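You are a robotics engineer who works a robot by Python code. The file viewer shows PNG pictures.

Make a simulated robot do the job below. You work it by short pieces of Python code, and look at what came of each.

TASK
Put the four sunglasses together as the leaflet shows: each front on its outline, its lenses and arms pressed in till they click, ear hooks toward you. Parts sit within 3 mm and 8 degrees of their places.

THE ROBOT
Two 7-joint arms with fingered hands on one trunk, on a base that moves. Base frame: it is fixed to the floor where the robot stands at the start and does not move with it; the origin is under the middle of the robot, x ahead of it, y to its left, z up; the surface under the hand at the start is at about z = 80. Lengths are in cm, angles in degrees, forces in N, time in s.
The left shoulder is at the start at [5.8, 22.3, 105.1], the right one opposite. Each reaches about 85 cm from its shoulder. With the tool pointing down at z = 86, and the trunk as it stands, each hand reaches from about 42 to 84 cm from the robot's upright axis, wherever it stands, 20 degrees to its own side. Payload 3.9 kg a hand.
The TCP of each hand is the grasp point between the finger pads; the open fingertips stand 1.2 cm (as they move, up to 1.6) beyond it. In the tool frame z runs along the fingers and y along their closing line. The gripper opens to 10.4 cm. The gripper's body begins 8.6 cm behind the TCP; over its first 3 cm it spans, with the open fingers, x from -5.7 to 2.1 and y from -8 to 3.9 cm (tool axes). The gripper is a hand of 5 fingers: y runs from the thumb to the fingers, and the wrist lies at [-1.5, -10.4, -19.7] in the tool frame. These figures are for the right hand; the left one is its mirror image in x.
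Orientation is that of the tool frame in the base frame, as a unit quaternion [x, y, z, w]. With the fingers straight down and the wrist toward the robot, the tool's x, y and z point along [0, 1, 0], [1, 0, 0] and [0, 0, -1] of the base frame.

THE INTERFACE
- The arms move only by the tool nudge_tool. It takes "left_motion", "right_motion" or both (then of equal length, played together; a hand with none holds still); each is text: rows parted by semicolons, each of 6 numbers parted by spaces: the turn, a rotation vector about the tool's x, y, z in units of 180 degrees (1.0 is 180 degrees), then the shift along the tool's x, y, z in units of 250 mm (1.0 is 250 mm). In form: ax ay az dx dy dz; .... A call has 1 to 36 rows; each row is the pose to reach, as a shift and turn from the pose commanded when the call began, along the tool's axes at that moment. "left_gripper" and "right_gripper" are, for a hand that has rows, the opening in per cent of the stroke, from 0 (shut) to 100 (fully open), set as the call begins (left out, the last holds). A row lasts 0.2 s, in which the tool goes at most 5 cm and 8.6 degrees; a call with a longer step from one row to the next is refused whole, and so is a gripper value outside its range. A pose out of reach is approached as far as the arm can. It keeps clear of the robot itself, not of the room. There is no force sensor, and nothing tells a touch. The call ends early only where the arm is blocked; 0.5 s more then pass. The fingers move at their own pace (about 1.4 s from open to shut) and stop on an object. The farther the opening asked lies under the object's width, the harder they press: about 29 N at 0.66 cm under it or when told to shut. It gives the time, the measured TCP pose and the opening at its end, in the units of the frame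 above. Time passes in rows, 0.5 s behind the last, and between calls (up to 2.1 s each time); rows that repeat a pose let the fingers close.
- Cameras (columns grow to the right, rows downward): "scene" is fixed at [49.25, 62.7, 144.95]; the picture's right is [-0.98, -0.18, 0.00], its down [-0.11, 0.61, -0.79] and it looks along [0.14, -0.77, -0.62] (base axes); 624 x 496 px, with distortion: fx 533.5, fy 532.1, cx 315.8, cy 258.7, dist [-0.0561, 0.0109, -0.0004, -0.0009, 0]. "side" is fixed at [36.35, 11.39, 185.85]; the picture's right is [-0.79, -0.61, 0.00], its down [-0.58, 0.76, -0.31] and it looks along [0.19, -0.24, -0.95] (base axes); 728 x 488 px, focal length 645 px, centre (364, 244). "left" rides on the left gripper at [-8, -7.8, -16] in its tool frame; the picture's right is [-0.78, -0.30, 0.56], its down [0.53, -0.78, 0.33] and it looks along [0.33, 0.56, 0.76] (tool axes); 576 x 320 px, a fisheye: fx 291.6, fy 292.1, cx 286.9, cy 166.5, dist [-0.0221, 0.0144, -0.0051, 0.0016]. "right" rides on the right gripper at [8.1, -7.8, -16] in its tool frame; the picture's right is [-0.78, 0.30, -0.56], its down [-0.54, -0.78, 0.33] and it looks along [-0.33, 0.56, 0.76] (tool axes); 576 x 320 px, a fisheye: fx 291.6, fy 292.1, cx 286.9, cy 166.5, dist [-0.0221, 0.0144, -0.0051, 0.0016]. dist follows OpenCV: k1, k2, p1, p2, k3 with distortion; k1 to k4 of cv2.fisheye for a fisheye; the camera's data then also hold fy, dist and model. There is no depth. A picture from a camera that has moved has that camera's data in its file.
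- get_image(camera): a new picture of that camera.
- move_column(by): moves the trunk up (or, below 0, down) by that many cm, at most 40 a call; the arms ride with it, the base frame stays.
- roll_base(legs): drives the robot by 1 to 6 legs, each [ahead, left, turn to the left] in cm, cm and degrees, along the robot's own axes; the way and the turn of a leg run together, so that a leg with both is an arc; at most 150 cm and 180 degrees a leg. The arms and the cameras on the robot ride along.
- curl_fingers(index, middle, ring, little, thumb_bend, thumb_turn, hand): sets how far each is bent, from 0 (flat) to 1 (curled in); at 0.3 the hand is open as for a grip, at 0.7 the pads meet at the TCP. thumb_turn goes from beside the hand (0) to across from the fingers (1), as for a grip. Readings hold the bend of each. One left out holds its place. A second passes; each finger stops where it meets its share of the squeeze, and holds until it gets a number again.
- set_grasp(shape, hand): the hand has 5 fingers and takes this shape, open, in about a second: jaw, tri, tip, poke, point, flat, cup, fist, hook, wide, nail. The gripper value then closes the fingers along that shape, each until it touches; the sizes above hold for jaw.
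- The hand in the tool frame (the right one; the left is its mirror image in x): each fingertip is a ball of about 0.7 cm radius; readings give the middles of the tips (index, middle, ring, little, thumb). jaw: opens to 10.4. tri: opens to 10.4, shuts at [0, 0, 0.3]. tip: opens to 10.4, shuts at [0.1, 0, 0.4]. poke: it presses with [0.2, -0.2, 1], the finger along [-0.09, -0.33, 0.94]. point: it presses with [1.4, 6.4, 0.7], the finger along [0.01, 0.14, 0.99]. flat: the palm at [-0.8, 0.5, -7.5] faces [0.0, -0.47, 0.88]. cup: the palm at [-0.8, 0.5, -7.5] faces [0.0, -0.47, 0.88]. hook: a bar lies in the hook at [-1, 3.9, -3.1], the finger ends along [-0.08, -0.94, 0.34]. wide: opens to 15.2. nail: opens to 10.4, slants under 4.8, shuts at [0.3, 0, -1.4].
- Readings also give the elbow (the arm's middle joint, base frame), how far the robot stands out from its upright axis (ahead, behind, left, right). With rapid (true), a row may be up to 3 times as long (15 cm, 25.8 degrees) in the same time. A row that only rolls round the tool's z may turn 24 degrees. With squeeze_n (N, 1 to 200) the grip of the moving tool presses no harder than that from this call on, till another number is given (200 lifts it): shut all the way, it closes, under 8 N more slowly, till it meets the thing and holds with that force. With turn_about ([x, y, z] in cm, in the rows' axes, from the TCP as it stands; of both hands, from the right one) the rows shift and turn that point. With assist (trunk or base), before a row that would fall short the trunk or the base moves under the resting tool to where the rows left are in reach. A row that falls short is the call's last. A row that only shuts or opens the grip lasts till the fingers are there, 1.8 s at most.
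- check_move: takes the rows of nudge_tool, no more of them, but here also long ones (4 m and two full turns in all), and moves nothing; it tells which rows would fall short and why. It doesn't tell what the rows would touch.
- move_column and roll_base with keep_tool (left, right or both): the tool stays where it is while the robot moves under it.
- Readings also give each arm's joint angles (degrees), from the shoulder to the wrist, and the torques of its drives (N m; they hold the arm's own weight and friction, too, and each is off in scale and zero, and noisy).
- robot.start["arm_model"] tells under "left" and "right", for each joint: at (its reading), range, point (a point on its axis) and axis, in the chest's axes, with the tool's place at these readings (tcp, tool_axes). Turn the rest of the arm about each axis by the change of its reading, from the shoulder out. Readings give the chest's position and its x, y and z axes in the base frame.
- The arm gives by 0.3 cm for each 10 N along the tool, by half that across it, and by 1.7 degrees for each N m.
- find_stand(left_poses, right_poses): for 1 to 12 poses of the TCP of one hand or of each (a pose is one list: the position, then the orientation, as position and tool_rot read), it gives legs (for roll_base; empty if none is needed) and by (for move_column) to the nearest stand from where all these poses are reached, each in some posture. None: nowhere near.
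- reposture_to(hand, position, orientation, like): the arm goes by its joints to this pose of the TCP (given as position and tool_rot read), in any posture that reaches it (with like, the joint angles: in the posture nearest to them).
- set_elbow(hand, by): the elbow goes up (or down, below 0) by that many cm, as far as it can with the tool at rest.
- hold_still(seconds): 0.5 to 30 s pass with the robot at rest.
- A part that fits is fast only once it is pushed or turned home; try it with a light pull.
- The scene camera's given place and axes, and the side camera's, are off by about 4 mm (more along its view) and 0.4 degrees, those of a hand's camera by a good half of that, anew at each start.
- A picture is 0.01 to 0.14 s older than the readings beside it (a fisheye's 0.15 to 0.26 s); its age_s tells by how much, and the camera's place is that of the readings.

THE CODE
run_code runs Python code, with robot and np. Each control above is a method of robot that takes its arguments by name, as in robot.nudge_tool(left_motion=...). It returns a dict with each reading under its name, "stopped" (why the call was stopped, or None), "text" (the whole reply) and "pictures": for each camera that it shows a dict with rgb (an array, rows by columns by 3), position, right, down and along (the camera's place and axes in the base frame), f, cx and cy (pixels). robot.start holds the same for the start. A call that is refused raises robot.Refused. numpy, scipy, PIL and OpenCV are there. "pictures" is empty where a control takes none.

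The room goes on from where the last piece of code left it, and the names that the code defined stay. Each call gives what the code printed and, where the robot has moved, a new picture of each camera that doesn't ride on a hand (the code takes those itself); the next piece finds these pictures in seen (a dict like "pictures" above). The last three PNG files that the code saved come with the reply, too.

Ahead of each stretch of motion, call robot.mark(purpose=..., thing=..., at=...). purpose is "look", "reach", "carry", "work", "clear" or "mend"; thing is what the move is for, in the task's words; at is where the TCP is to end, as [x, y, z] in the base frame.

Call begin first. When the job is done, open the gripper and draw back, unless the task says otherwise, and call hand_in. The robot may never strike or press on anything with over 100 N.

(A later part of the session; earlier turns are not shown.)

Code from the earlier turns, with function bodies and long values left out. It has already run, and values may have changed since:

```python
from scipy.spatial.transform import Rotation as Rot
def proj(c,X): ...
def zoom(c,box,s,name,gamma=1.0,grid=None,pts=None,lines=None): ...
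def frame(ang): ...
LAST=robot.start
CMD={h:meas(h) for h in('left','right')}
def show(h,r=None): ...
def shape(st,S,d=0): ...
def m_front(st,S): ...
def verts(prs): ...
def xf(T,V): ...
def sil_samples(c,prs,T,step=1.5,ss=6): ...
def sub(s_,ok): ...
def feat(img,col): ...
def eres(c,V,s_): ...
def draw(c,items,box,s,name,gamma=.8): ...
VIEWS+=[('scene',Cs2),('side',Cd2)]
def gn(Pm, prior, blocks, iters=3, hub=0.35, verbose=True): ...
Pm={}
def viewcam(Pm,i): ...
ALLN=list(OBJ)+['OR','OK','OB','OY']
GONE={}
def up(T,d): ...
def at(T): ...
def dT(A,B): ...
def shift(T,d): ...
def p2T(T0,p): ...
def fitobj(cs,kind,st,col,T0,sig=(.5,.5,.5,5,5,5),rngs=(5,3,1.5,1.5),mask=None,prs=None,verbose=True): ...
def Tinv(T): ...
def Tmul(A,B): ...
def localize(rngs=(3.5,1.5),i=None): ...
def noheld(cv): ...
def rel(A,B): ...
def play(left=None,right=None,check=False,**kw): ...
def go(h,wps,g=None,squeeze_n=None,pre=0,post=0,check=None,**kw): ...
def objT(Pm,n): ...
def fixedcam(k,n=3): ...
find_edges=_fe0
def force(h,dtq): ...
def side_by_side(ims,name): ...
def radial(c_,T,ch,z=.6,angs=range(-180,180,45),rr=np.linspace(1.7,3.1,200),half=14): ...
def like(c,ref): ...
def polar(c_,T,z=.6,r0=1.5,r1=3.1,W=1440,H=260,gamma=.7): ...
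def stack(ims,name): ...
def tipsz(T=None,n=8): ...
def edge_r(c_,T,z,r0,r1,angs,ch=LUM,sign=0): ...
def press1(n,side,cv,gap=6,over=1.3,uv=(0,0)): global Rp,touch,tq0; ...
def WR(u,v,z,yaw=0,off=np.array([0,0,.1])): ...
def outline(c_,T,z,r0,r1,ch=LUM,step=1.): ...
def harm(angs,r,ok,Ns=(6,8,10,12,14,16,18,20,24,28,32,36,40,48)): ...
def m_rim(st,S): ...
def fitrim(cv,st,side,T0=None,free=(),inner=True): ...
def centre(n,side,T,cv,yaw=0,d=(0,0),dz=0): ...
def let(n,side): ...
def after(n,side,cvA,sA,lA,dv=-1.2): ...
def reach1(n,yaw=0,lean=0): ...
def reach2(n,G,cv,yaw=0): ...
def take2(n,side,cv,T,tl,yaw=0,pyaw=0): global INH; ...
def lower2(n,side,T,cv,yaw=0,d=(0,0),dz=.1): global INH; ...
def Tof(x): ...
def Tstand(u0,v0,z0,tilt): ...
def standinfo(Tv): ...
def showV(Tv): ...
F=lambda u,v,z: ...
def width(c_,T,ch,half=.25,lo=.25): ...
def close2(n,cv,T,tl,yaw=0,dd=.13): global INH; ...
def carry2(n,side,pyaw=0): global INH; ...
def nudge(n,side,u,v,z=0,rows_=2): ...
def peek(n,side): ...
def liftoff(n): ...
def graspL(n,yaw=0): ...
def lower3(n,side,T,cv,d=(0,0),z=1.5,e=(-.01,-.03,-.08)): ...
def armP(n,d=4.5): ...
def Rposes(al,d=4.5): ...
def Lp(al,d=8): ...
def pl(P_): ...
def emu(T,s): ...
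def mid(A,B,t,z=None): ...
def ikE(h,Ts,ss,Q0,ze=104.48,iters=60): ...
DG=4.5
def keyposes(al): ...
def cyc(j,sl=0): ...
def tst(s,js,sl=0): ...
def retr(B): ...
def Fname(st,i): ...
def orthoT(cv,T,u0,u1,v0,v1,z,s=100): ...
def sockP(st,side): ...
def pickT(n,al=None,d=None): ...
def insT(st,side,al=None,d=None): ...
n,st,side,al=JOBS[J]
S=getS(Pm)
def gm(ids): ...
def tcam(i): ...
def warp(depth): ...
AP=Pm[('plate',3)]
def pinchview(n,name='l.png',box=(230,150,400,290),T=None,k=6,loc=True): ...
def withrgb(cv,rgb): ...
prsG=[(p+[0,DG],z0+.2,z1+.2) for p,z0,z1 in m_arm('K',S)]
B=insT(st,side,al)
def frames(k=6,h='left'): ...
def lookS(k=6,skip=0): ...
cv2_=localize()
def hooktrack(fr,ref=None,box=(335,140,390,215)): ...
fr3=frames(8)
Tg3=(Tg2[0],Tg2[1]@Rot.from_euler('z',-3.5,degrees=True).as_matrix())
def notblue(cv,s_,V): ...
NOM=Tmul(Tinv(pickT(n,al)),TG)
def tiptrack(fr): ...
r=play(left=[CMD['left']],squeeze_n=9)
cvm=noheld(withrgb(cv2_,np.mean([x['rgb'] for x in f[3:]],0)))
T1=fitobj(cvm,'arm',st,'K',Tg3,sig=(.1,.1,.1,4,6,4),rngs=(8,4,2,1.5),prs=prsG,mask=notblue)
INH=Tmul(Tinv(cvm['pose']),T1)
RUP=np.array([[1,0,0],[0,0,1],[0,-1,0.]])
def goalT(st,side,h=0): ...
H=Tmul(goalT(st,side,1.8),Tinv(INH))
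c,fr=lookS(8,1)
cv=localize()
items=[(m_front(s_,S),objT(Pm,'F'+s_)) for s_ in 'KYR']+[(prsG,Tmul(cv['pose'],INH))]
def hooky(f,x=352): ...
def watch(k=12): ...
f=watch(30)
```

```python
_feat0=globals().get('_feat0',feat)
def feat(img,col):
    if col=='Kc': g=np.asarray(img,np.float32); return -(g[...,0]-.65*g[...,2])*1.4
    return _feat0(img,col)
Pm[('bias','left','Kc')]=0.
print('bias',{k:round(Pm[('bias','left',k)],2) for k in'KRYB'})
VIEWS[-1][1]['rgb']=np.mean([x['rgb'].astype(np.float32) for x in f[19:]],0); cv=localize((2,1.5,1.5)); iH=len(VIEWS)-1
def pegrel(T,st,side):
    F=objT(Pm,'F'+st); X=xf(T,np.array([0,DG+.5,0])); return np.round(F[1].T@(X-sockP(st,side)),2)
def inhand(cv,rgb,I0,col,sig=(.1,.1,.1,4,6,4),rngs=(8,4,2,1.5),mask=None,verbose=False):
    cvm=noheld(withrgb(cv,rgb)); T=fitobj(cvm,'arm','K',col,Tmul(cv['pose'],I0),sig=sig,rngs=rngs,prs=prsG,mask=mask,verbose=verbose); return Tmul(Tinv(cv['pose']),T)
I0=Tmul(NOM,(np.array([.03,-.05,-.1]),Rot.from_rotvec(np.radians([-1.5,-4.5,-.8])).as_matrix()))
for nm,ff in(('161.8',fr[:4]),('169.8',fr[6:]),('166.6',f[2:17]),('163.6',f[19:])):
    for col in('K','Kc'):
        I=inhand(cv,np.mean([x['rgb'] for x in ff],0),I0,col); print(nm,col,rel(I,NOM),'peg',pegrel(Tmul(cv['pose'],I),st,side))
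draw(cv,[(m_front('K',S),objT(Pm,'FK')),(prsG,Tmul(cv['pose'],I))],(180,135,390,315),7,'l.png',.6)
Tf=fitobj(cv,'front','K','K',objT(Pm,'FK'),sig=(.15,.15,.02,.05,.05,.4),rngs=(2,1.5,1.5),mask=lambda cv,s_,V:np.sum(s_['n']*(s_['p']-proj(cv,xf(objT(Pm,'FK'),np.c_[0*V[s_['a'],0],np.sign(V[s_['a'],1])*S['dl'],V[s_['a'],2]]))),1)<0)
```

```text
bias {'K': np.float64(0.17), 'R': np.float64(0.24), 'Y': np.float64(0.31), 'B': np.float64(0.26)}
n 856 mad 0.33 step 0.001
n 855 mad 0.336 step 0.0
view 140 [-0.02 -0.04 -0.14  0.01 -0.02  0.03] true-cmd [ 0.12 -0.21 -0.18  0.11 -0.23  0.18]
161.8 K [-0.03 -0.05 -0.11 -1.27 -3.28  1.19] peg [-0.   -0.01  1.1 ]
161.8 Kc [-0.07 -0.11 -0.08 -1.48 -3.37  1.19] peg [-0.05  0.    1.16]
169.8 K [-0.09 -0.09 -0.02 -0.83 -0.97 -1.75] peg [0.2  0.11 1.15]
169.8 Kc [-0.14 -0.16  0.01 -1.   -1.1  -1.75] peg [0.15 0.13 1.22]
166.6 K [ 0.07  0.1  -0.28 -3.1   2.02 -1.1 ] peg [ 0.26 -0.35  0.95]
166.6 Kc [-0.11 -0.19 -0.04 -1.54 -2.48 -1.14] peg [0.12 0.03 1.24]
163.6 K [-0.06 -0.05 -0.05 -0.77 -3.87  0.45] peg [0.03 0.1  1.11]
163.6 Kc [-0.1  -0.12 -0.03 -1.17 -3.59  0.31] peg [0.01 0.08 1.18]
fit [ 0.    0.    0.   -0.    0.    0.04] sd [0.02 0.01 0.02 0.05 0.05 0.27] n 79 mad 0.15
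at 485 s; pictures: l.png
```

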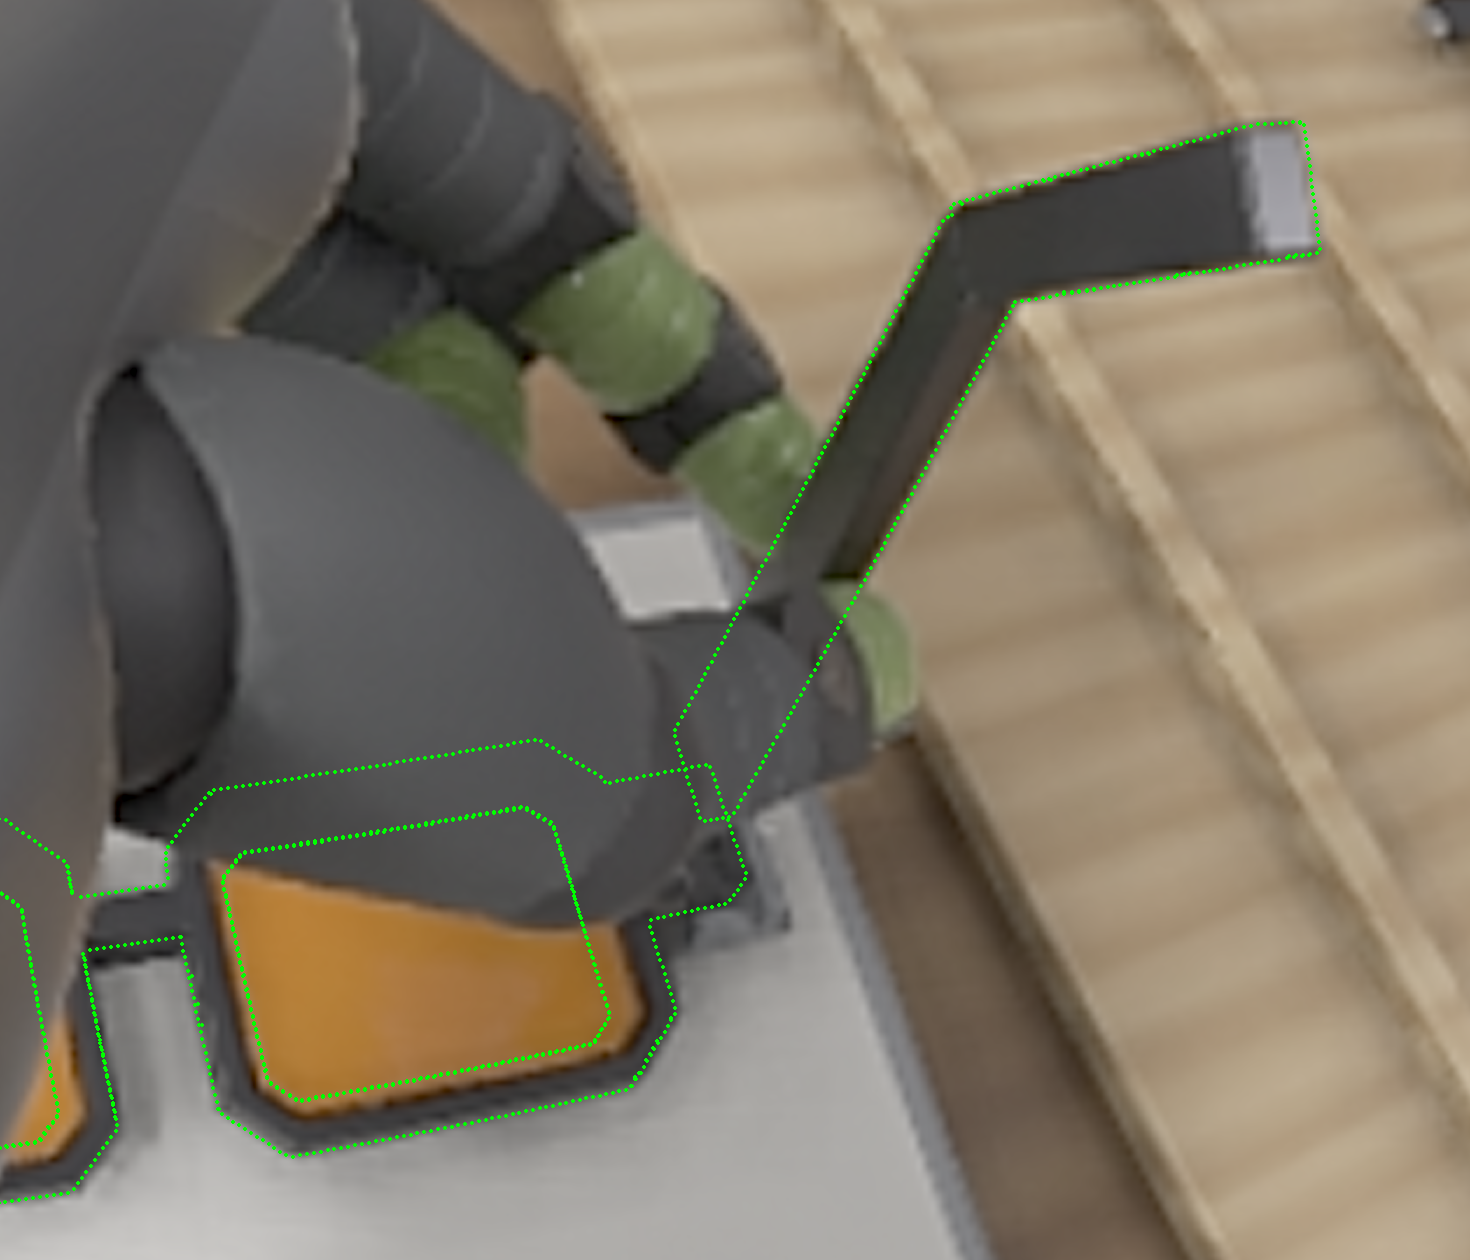

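```python
def groups(fr,tol=.45):
    hy=[hooky2(x) for x in fr]; g=[i for i in range(len(fr)) if abs(hy[i]-hy[-1])<tol]; return hy,g
COLF={'K':'Kc','R':'R','Y':'Y','B':'B'}
def hooky2(f,x=352):
    g=feat(f['rgb'],COLF[st])[135:200,x-4:x+4].mean(1); lo,hi=np.percentile(g,[30,90]); w=np.clip((g-(lo+hi)/2)/(hi-lo)*3+.5,0,1); return float((w*np.arange(135,200)).sum()/w.sum())
def pegview(k=4,skip=0,img=True,mask=None):
    global INH,cv
    c,fr=lookS(k,skip); c['held']=[(prsG,INH)]; hy,g=groups(fr); cv=localize()
    rgb=np.mean([fr[i]['rgb'] for i in g],0); I=inhand(cv,rgb,(I0[0],INH[1]),COLF[st],mask=mask); INH=I; T=Tmul(cv['pose'],I)
    print('hook',np.round(hy,1).tolist(),'inh',rel(I,NOM),'PEG',pegrel(T,st,side),'tilt',rel(T,goalT(st,side))[3:])
    if img: draw(withrgb(cv,rgb),[(m_front(st,S),objT(Pm,'F'+st)),(prsG,T)],(180,135,390,315),6,'l.png',.6)
    return pegrel(T,st,side)
def nudge(du,dv,dz,**kw):
    return go('left',[shift(CMD['left'],frame(AP)@np.array([du,dv,dz]))],**kw)
INH=I
robot.mark(purpose='work',thing='black arm',at=at(up(CMD['left'],-1.65)))
nudge(-.04,-.07,-.95,vmax=.5,acc=.3,post=2); tq0=np.array(LAST['left_joint torques'])
p=pegview(5,1)
```

```text
left t 486.3 pos [ 57.19 -15.09  87.97] meas-cmd [ 0.03 -0.1  -0.28] [ 0.09 -0.24  0.04] w 0.44 q [125.7, 112.3, -117.0, 114.9, 106.3, -36.5, 32.6]
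n 840 mad 0.334 step 0.003
view 141 [-0.02 -0.   -0.04 -0.03  0.04  0.08] true-cmd [ 0.02 -0.14 -0.3   0.06 -0.22  0.15]
hook [163.4, 162.6, 162.5, 162.5, 162.5] inh [-0.08 -0.19 -0.06 -2.44 -3.99  0.01] PEG [-0.11 -0.12  0.18] tilt [-0.61  0.42  0.7 ]
at 490 s; pictures: scene, side, l.png
```

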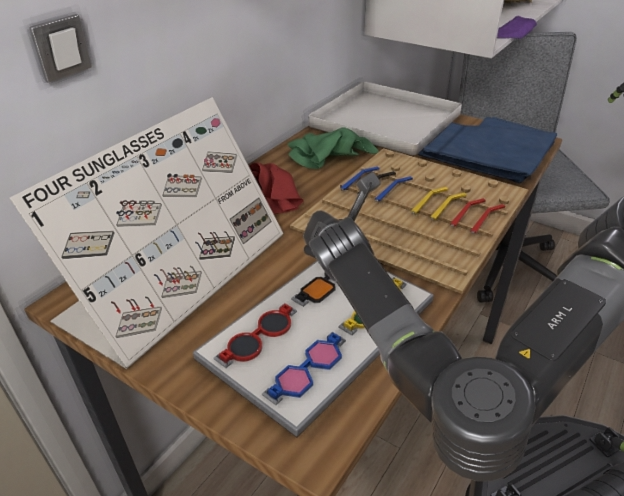

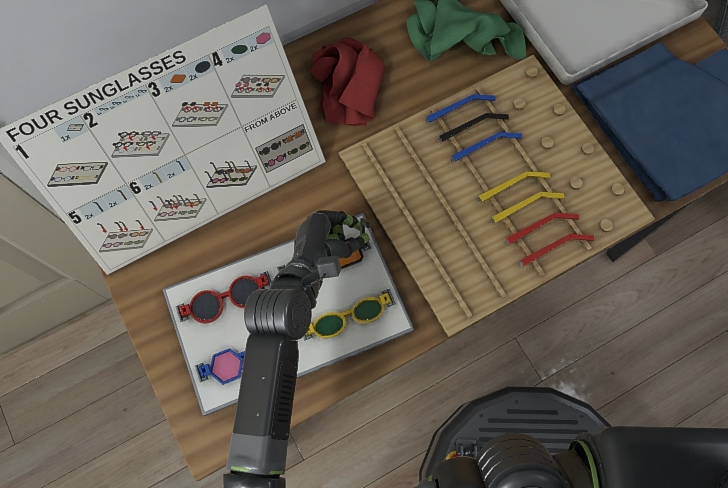

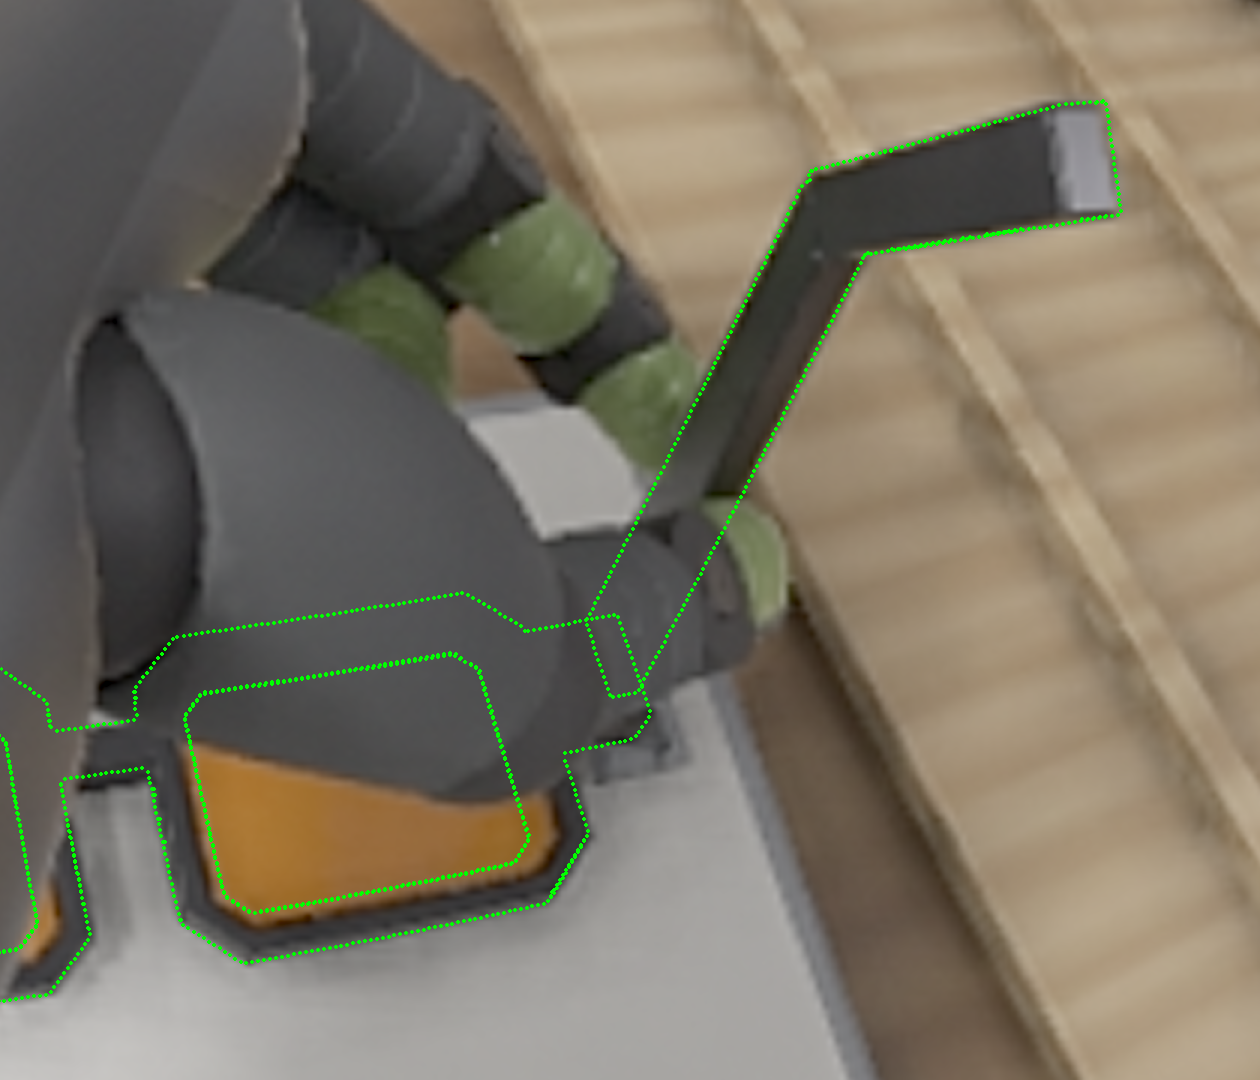

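```python
def inhand2(cv,rgb,I0,col,sig=(.08,.05,.06,4,6,4),rngs=(8,4,2,1.5,1.5),Iinit=None,dbg=None,bias=.15):
    cvm=noheld(withrgb(cv,rgb)); T0=Tmul(cv['pose'],I0); V=verts(prsG); Q={j:0. for j in range(6)}; pr={j:(0,sig[j]) for j in range(6)}
    Q['b']=bias; pr['b']=(bias,.1)
    for rng in rngs:
        T=p2T(T0,np.array([Q[j] for j in range(6)])); s_=sil_samples(cvm,prsG,T,step=1.0); p=s_['p']
        left=s_['n'][:,0]<0; ok=np.where(left,p[:,1]<211,p[:,1]<213); s_=sub(s_,ok)
        onf=(s_['n'][:,0]<0)&(s_['p'][:,1]>186)
        parts=[find_edges(cvm,sub(s_,~onf),col,rng)]
        if rng<=2 and onf.sum()>3: parts.append(find_edges(cvm,sub(s_,onf),{'Kc':'K','Y':'Yg'}.get(col,col),rng))
        B=[(list(range(6))+['b'],lambda Q,s_=s_: eres(cvm,xf(p2T(T0,np.array([Q[j] for j in range(6)])),V),s_)-Q['b'],w) for s_,w in zip(parts,(1/.6,1/.9)) if len(s_['p'])]
        sd=gn(Q,pr,B,iters=3,hub=max(.5,rng/3),verbose=False)
    T=p2T(T0,np.array([Q[j] for j in range(6)]))
    if dbg is not None:
        im=zoom(cvm,(275,140,380,230),8,None,.6,pts=np.concatenate([s_['e'] for s_ in parts])); dbg.append(im)
        print('bias',round(Q['b'],2),'mad',[round(float(np.median(abs(b[1](Q)))),2) for b in B],'sd',np.round([sd[j] for j in range(6)],2))
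    return Tmul(Tinv(cv['pose']),T)
_feat1=globals().get('_feat1',feat)
def feat(img,col):
    if col=='Yg': g=np.asarray(img,np.float32); return (g[...,0]-g[...,2])*1.2
    return _feat1(img,col)
I0=Tmul(NOM,(np.array([-.04,-.08,-.07]),Rot.from_rotvec(np.radians([-1.5,-3.5,0])).as_matrix()))
fN=frames(6); print([round(hooky2(x),1) for x in fN]); D=[]
for nm,rgb in(('prev',VIEWS[iH][1]['rgb']),('141',VIEWS[-1][1]['rgb']),('now',np.mean([fN[i]['rgb'] for i in groups(fN)[1]],0))):
    I=inhand2(cv,rgb,I0,'Kc',dbg=D); print(nm,rel(I,NOM),pegrel(Tmul(cv['pose'],I),st,side))
side_by_side([D[0],D[2]],'l.png')
```

```text
[162.5, 162.5, 162.5, 162.5, 162.5, 162.5]
bias 0.18 mad [0.13, 0.19] sd [0.03 0.04 0.03 0.27 0.54 0.15]
prev [-0.07 -0.07 -0.05 -0.98 -3.43  0.38] [-0.13  0.01  0.05]
bias 0.23 mad [0.14, 0.11] sd [0.03 0.04 0.03 0.26 0.54 0.16]
141 [-0.04 -0.1  -0.08 -1.95 -3.57  0.21] [-0.09 -0.1   0.08]
bias 0.24 mad [0.14, 0.15] sd [0.03 0.04 0.03 0.25 0.52 0.15]
now [-0.02 -0.11 -0.09 -2.18 -3.8   0.09] [-0.06 -0.14  0.09]
at 495 s; pictures: l.png
```

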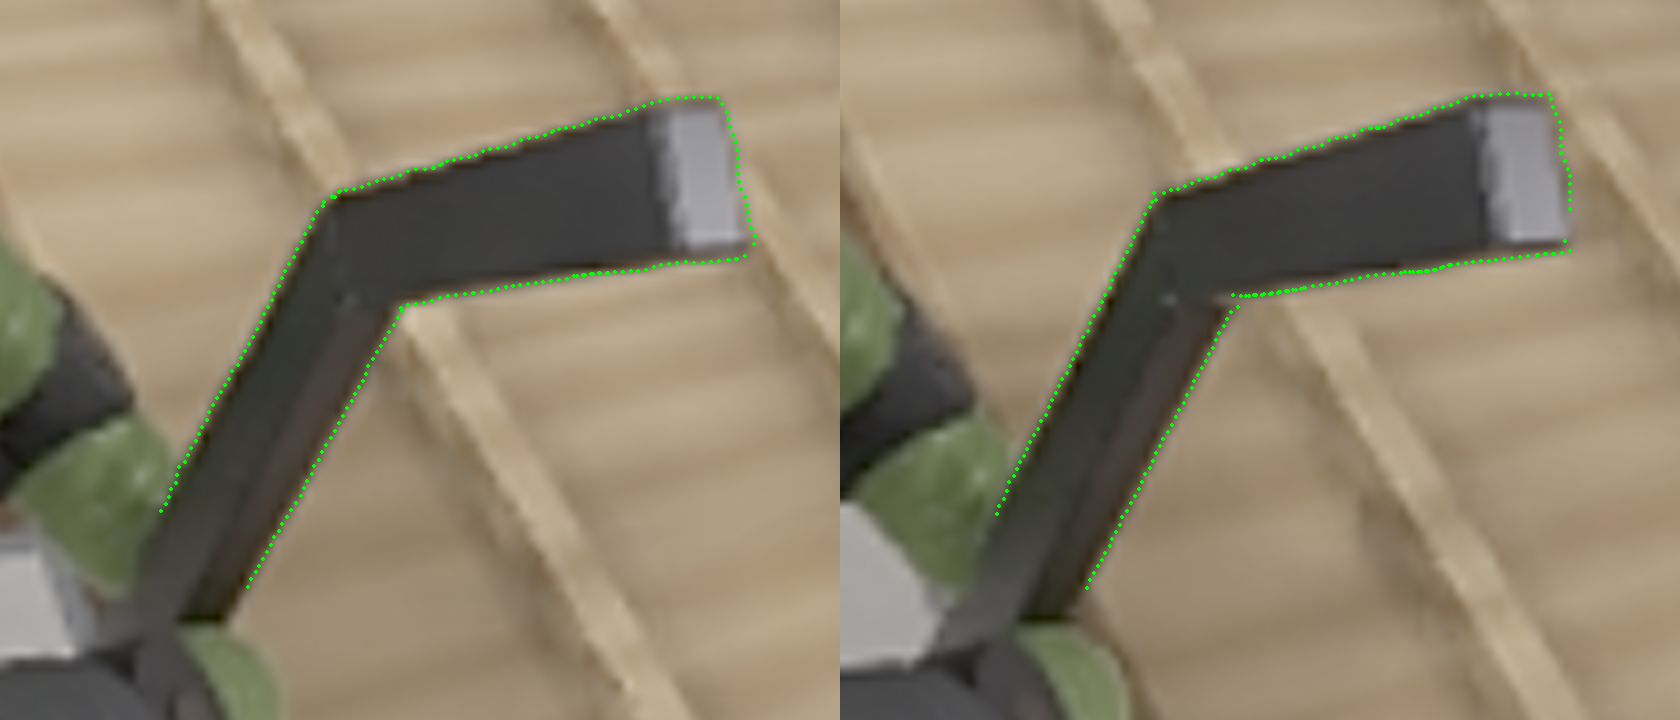

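```python
INH=I
def pegview(k=4,skip=0,img=True):
    global INH,cv
    c,fr=lookS(k,skip); c['held']=[(prsG,INH)]; hy,g=groups(fr); cv=localize()
    rgb=np.mean([fr[i]['rgb'] for i in g],0); I=inhand2(cv,rgb,(I0[0],INH[1]),COLF[st],sig=SIGH); INH=I; T=Tmul(cv['pose'],I)
    print('hook',np.round(hy,1).tolist(),'inh',rel(I,NOM),'PEG',pegrel(T,st,side),'tilt',rel(T,goalT(st,side))[3:],'F',force('left',np.array(LAST['left_joint torques'])-tq0))
    if img: draw(withrgb(cv,rgb),[(m_front(st,S),objT(Pm,'F'+st)),(prsG,T)],(180,135,390,315),6,'l.png',.6)
    return pegrel(T,st,side)
SIGH=(.08,.07,.06,4,6,4)
C0=CMD['left']; Fm=frame(AP)
r=play(left=[shift(C0,Fm@np.array(d)) for d in([.05,.08,-.03],[.06,.09,-.12],[.06,.09,-.28],[.06,.09,-.45],[.06,.09,-.6],[.06,.09,-.65])]); show('left')
p=pegview(4,1)
```

```text
left t 498.2 pos [ 57.3  -15.11  87.72] meas-cmd [ 0.04 -0.17  0.12] [-0.05 -0.2   0.06] w 0.52 q [125.6, 112.1, -117.9, 114.6, 106.8, -35.6, 31.8]
n 839 mad 0.355 step 0.003
view 142 [-0.07 -0.01 -0.16  0.03 -0.02  0.1 ] true-cmd [-0.05 -0.17 -0.03 -0.04 -0.23  0.21]
hook [164.4, 164.5, 164.6, 164.7] inh [-0.09 -0.18 -0.15 -1.46 -2.71 -0.29] PEG [-0.08 -0.11 -0.23] tilt [0.26 1.66 0.33] F [ 0.7 -0.8  3.3]
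at 501 s; pictures: scene, side, l.png
```

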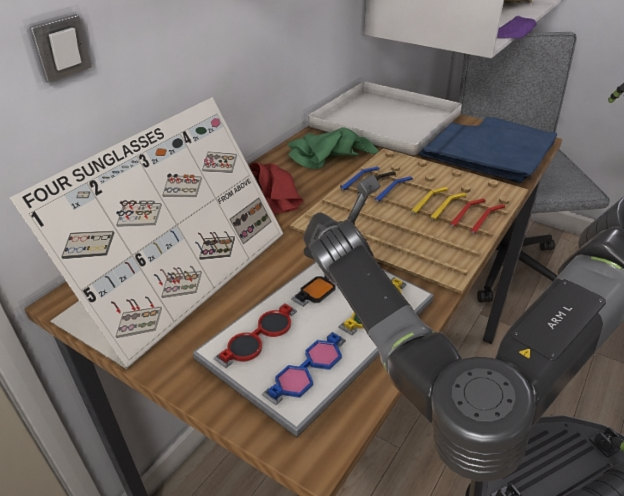

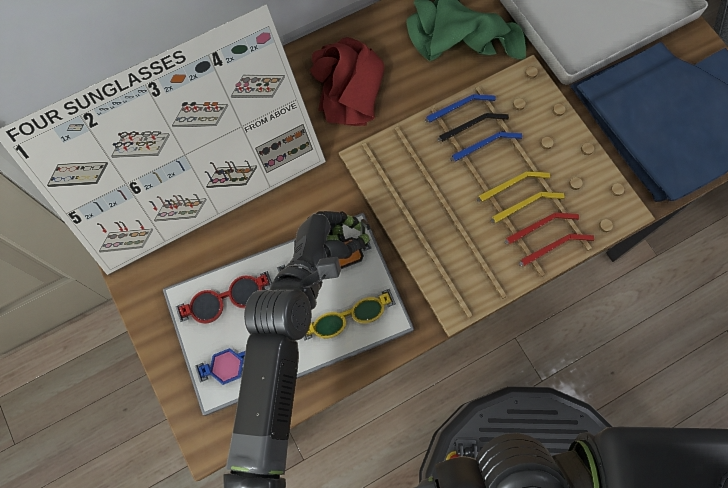

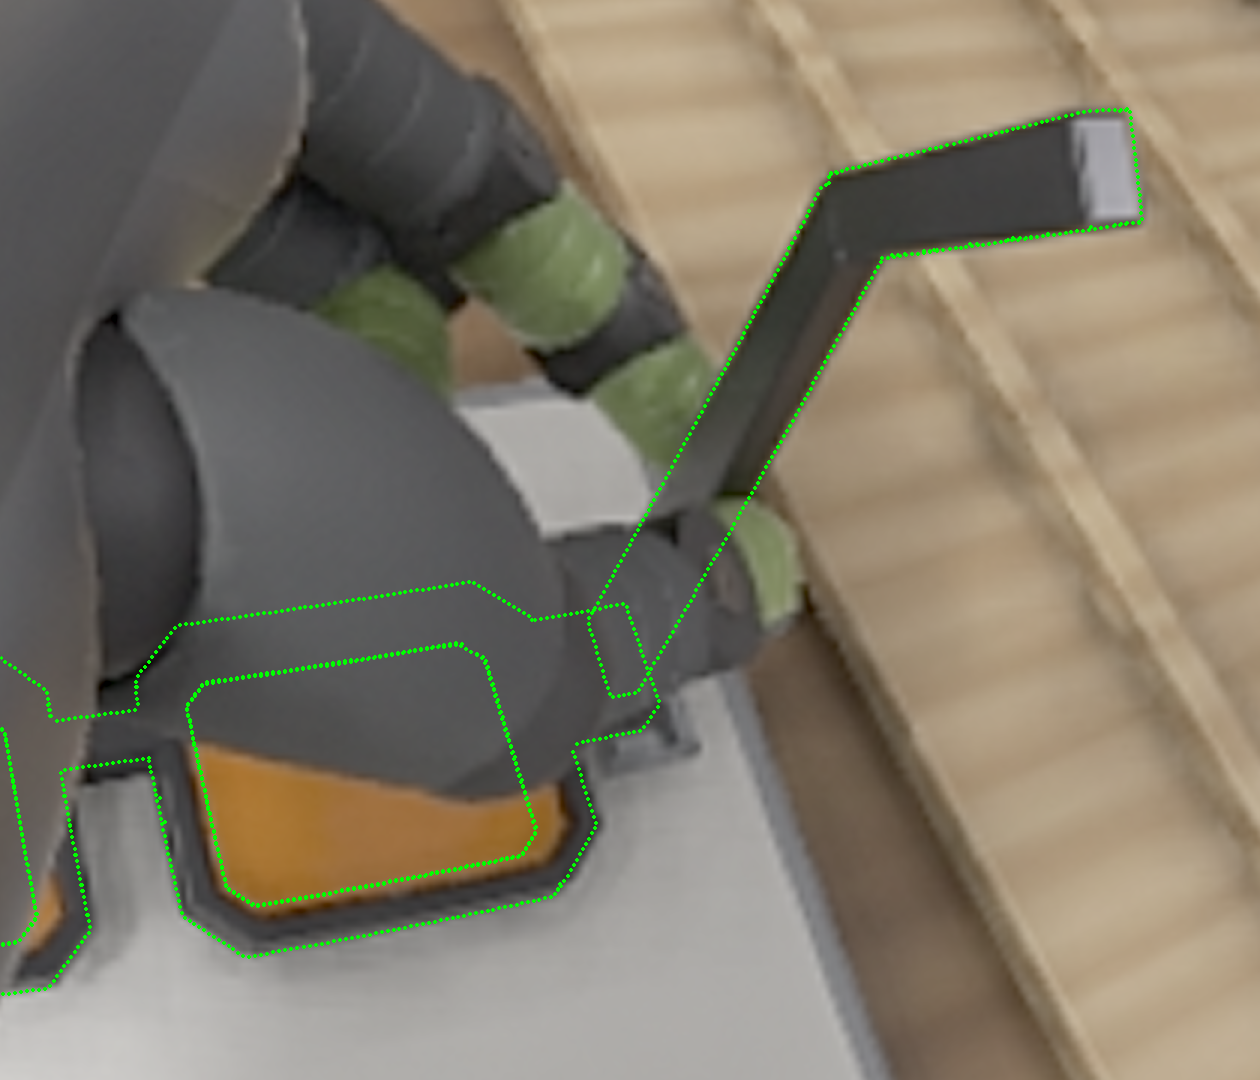

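```python
nudge(.03,.14,-.45,vmax=.15,acc=.1,squeeze_n=15)
p=pegview(4,1); print(LAST['left_fingertips'][0],LAST['left_fingertips'][4])
```

```text
left t 504.7 pos [ 57.29 -15.03  87.65] meas-cmd [-0.06 -0.19  0.5 ] [-0.4  -0.52  0.17] w 0.52 q [125.8, 112.3, -118.2, 114.3, 107.6, -35.4, 30.6]
n 830 mad 0.361 step 0.004
view 143 [-0.1   0.05 -0.18  0.07  0.01 -0.  ] true-cmd [-0.09 -0.15  0.33 -0.29 -0.42  0.21]
hook [159.8, 159.8, 159.8, 159.8] inh [ 0.03 -0.2  -0.16 -1.29  5.62  0.01] PEG [ 0.01  0.01 -0.3 ] tilt [0.31 9.98 0.44] F [-1.   0.6  9.5]
[-0.1, 1.05, 0.37] [-0.11, -0.89, 0.27]
at 508 s; pictures: scene, side, l.png
```

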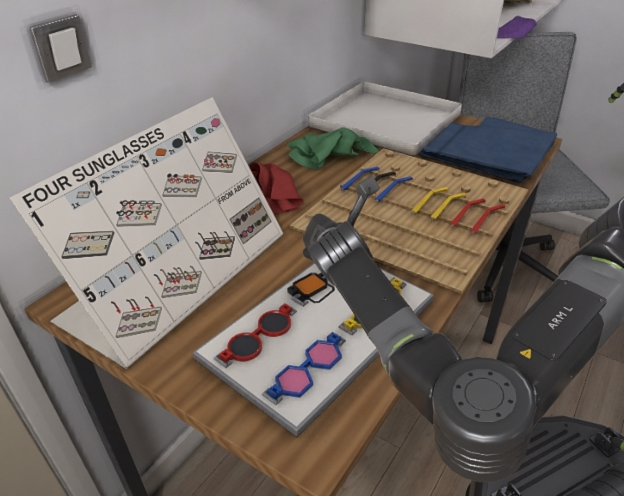

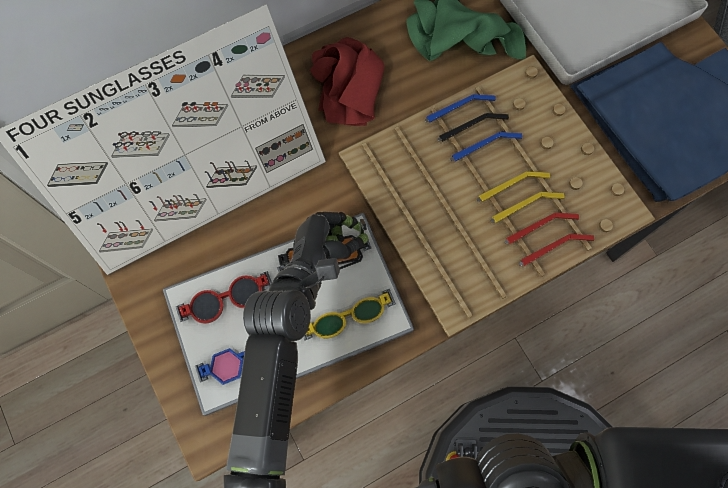

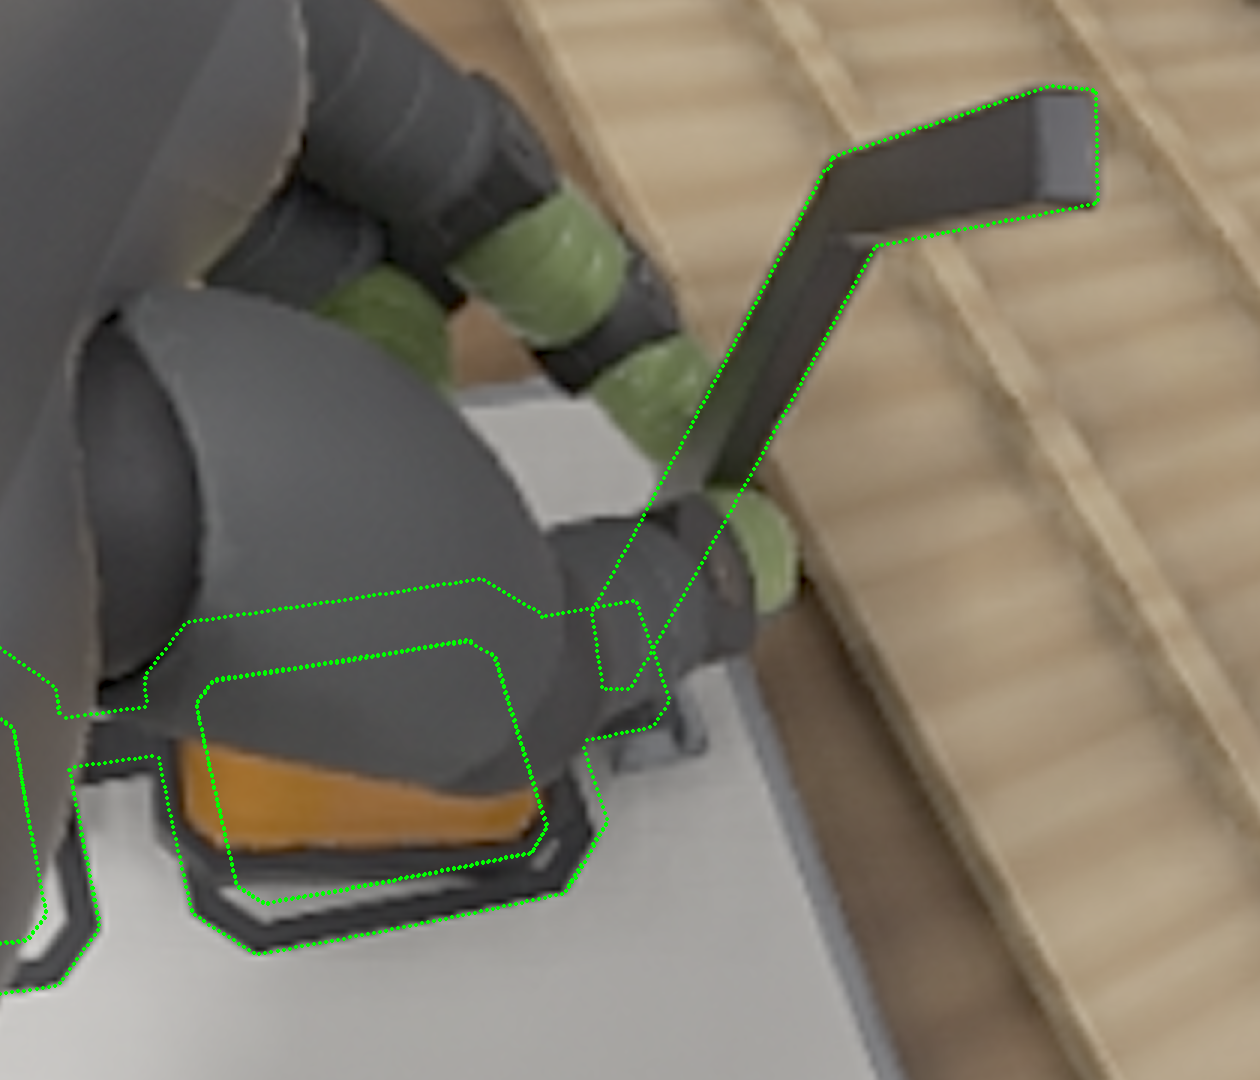

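```python
cs_=fixedcam('scene',4); cd_=fixedcam('side',4); FK0=objT(Pm,'FK'); prF=m_front('K',S)
a=zoom(cs_,(270,235,380,325),7,None,.7,pts=sil_samples(cs_,prF,FK0,step=2)['p']); b=zoom(cd_,(265,205,385,295),7,None,.7,pts=sil_samples(cd_,prF,FK0,step=2)['p'])
side_by_side([a,b],'f.png')
fN=frames(4); print([round(hooky2(x),1) for x in fN])
zoom(np.mean([x['rgb'] for x in fN],0),(150,220,330,320),8,'l.png',.55)
```

```text
[161.1, 161.1, 161.1, 161.1]
at 517 s; pictures: f.png, l.png
```

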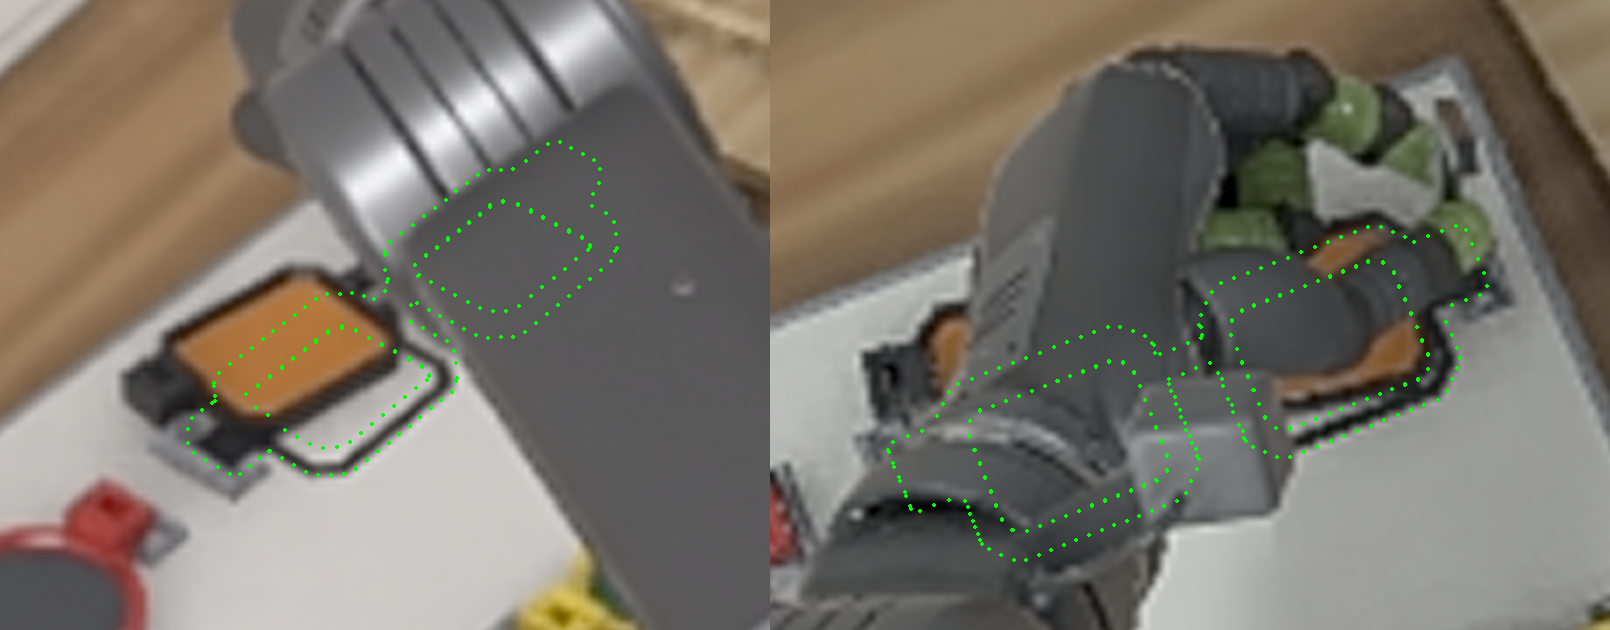

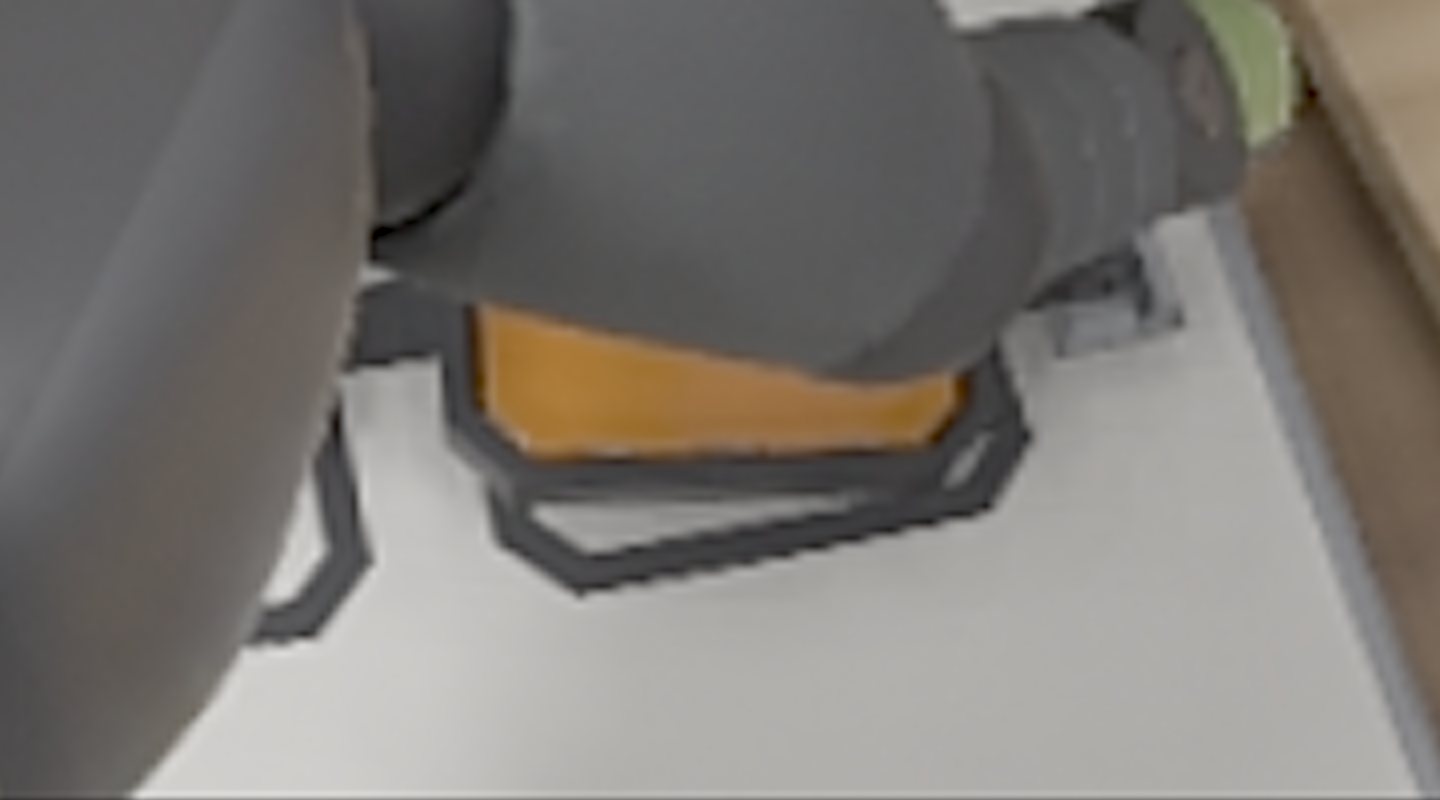

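```python
SK=sockP('K',-1)
def rotabout(T,P_,rv): R=Rot.from_rotvec(np.radians(rv)).as_matrix(); return (P_+R@(T[0]-P_),R@T[1])
# relocalize the hand on the printed outline instead of the moved front
iM=len(VIEWS)-1; VIEWS[iM][1]['skip']=['FK']; VIEWS[iM][1]['rgb']=np.mean([x['rgb'].astype(np.float32) for x in fN],0)
print([n_ for n_ in ALLN if n_[0]=='O'],GONE.get('OK'))
cv=viewcam(Pm,iM)
orange=[(shape('K',S,S['fi'])+[0,s_*S['dl']],.4,.5) for s_ in(1,-1)]
def mk(cv,s_,V):
    p=s_['p']
    if cv['name']=='scene': return p[:,0]>322+(p[:,1]-265)*.6
    if cv['name']=='side': return ~((p[:,0]<291)|((p[:,1]>256)&(p[:,0]>340)))
    return p[:,1]<258+(p[:,0]-210)*.22
T0=rotabout(FK0,SK,[0,0,-9]); 
Tf=fitobj([cs_,cd_,noheld(cv)],'front','K','orange',T0,sig=(.4,.3,.2,3,3,3),rngs=(5,3,1.5,1.5),prs=orange,mask=mk)
print(rel(Tf,FK0),'left end',FK0[1].T@(xf(Tf,np.array([.6,7,0]))-FK0[0]),'right end',FK0[1].T@(xf(Tf,np.array([.6,-7,0]))-FK0[0]))
a=zoom(cs_,(270,235,380,325),7,None,.7,pts=sil_samples(cs_,prF,Tf,step=1.5)['p']); b=zoom(cd_,(265,205,385,295),7,None,.7,pts=sil_samples(cd_,prF,Tf,step=1.5)['p'])
side_by_side([a,b],'f.png')
zoom(cv,(150,220,330,320),8,'l.png',.55,pts=sil_samples(cv,prF,Tf,step=2)['p'])
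zoom(VIEWS[130][1],(180,160,260,230),12,'r.png',.7,grid=10)
```

```text
['OR', 'OK', 'OB', 'OY'] 20
fit [  0.03  -0.27  -0.17  -1.53 -15.23  -5.25] sd [0.04 0.03 0.08 1.46 1.26 0.57] n 155 mad 0.55
[  1.05  -0.26  -0.17  -2.73 -15.1  -14.2 ] left end [ 3.34768317  6.38129469 -0.10973781] right end [-0.13129662 -7.1780865   0.08996534]
at 517 s; pictures: f.png, l.png, r.png
```

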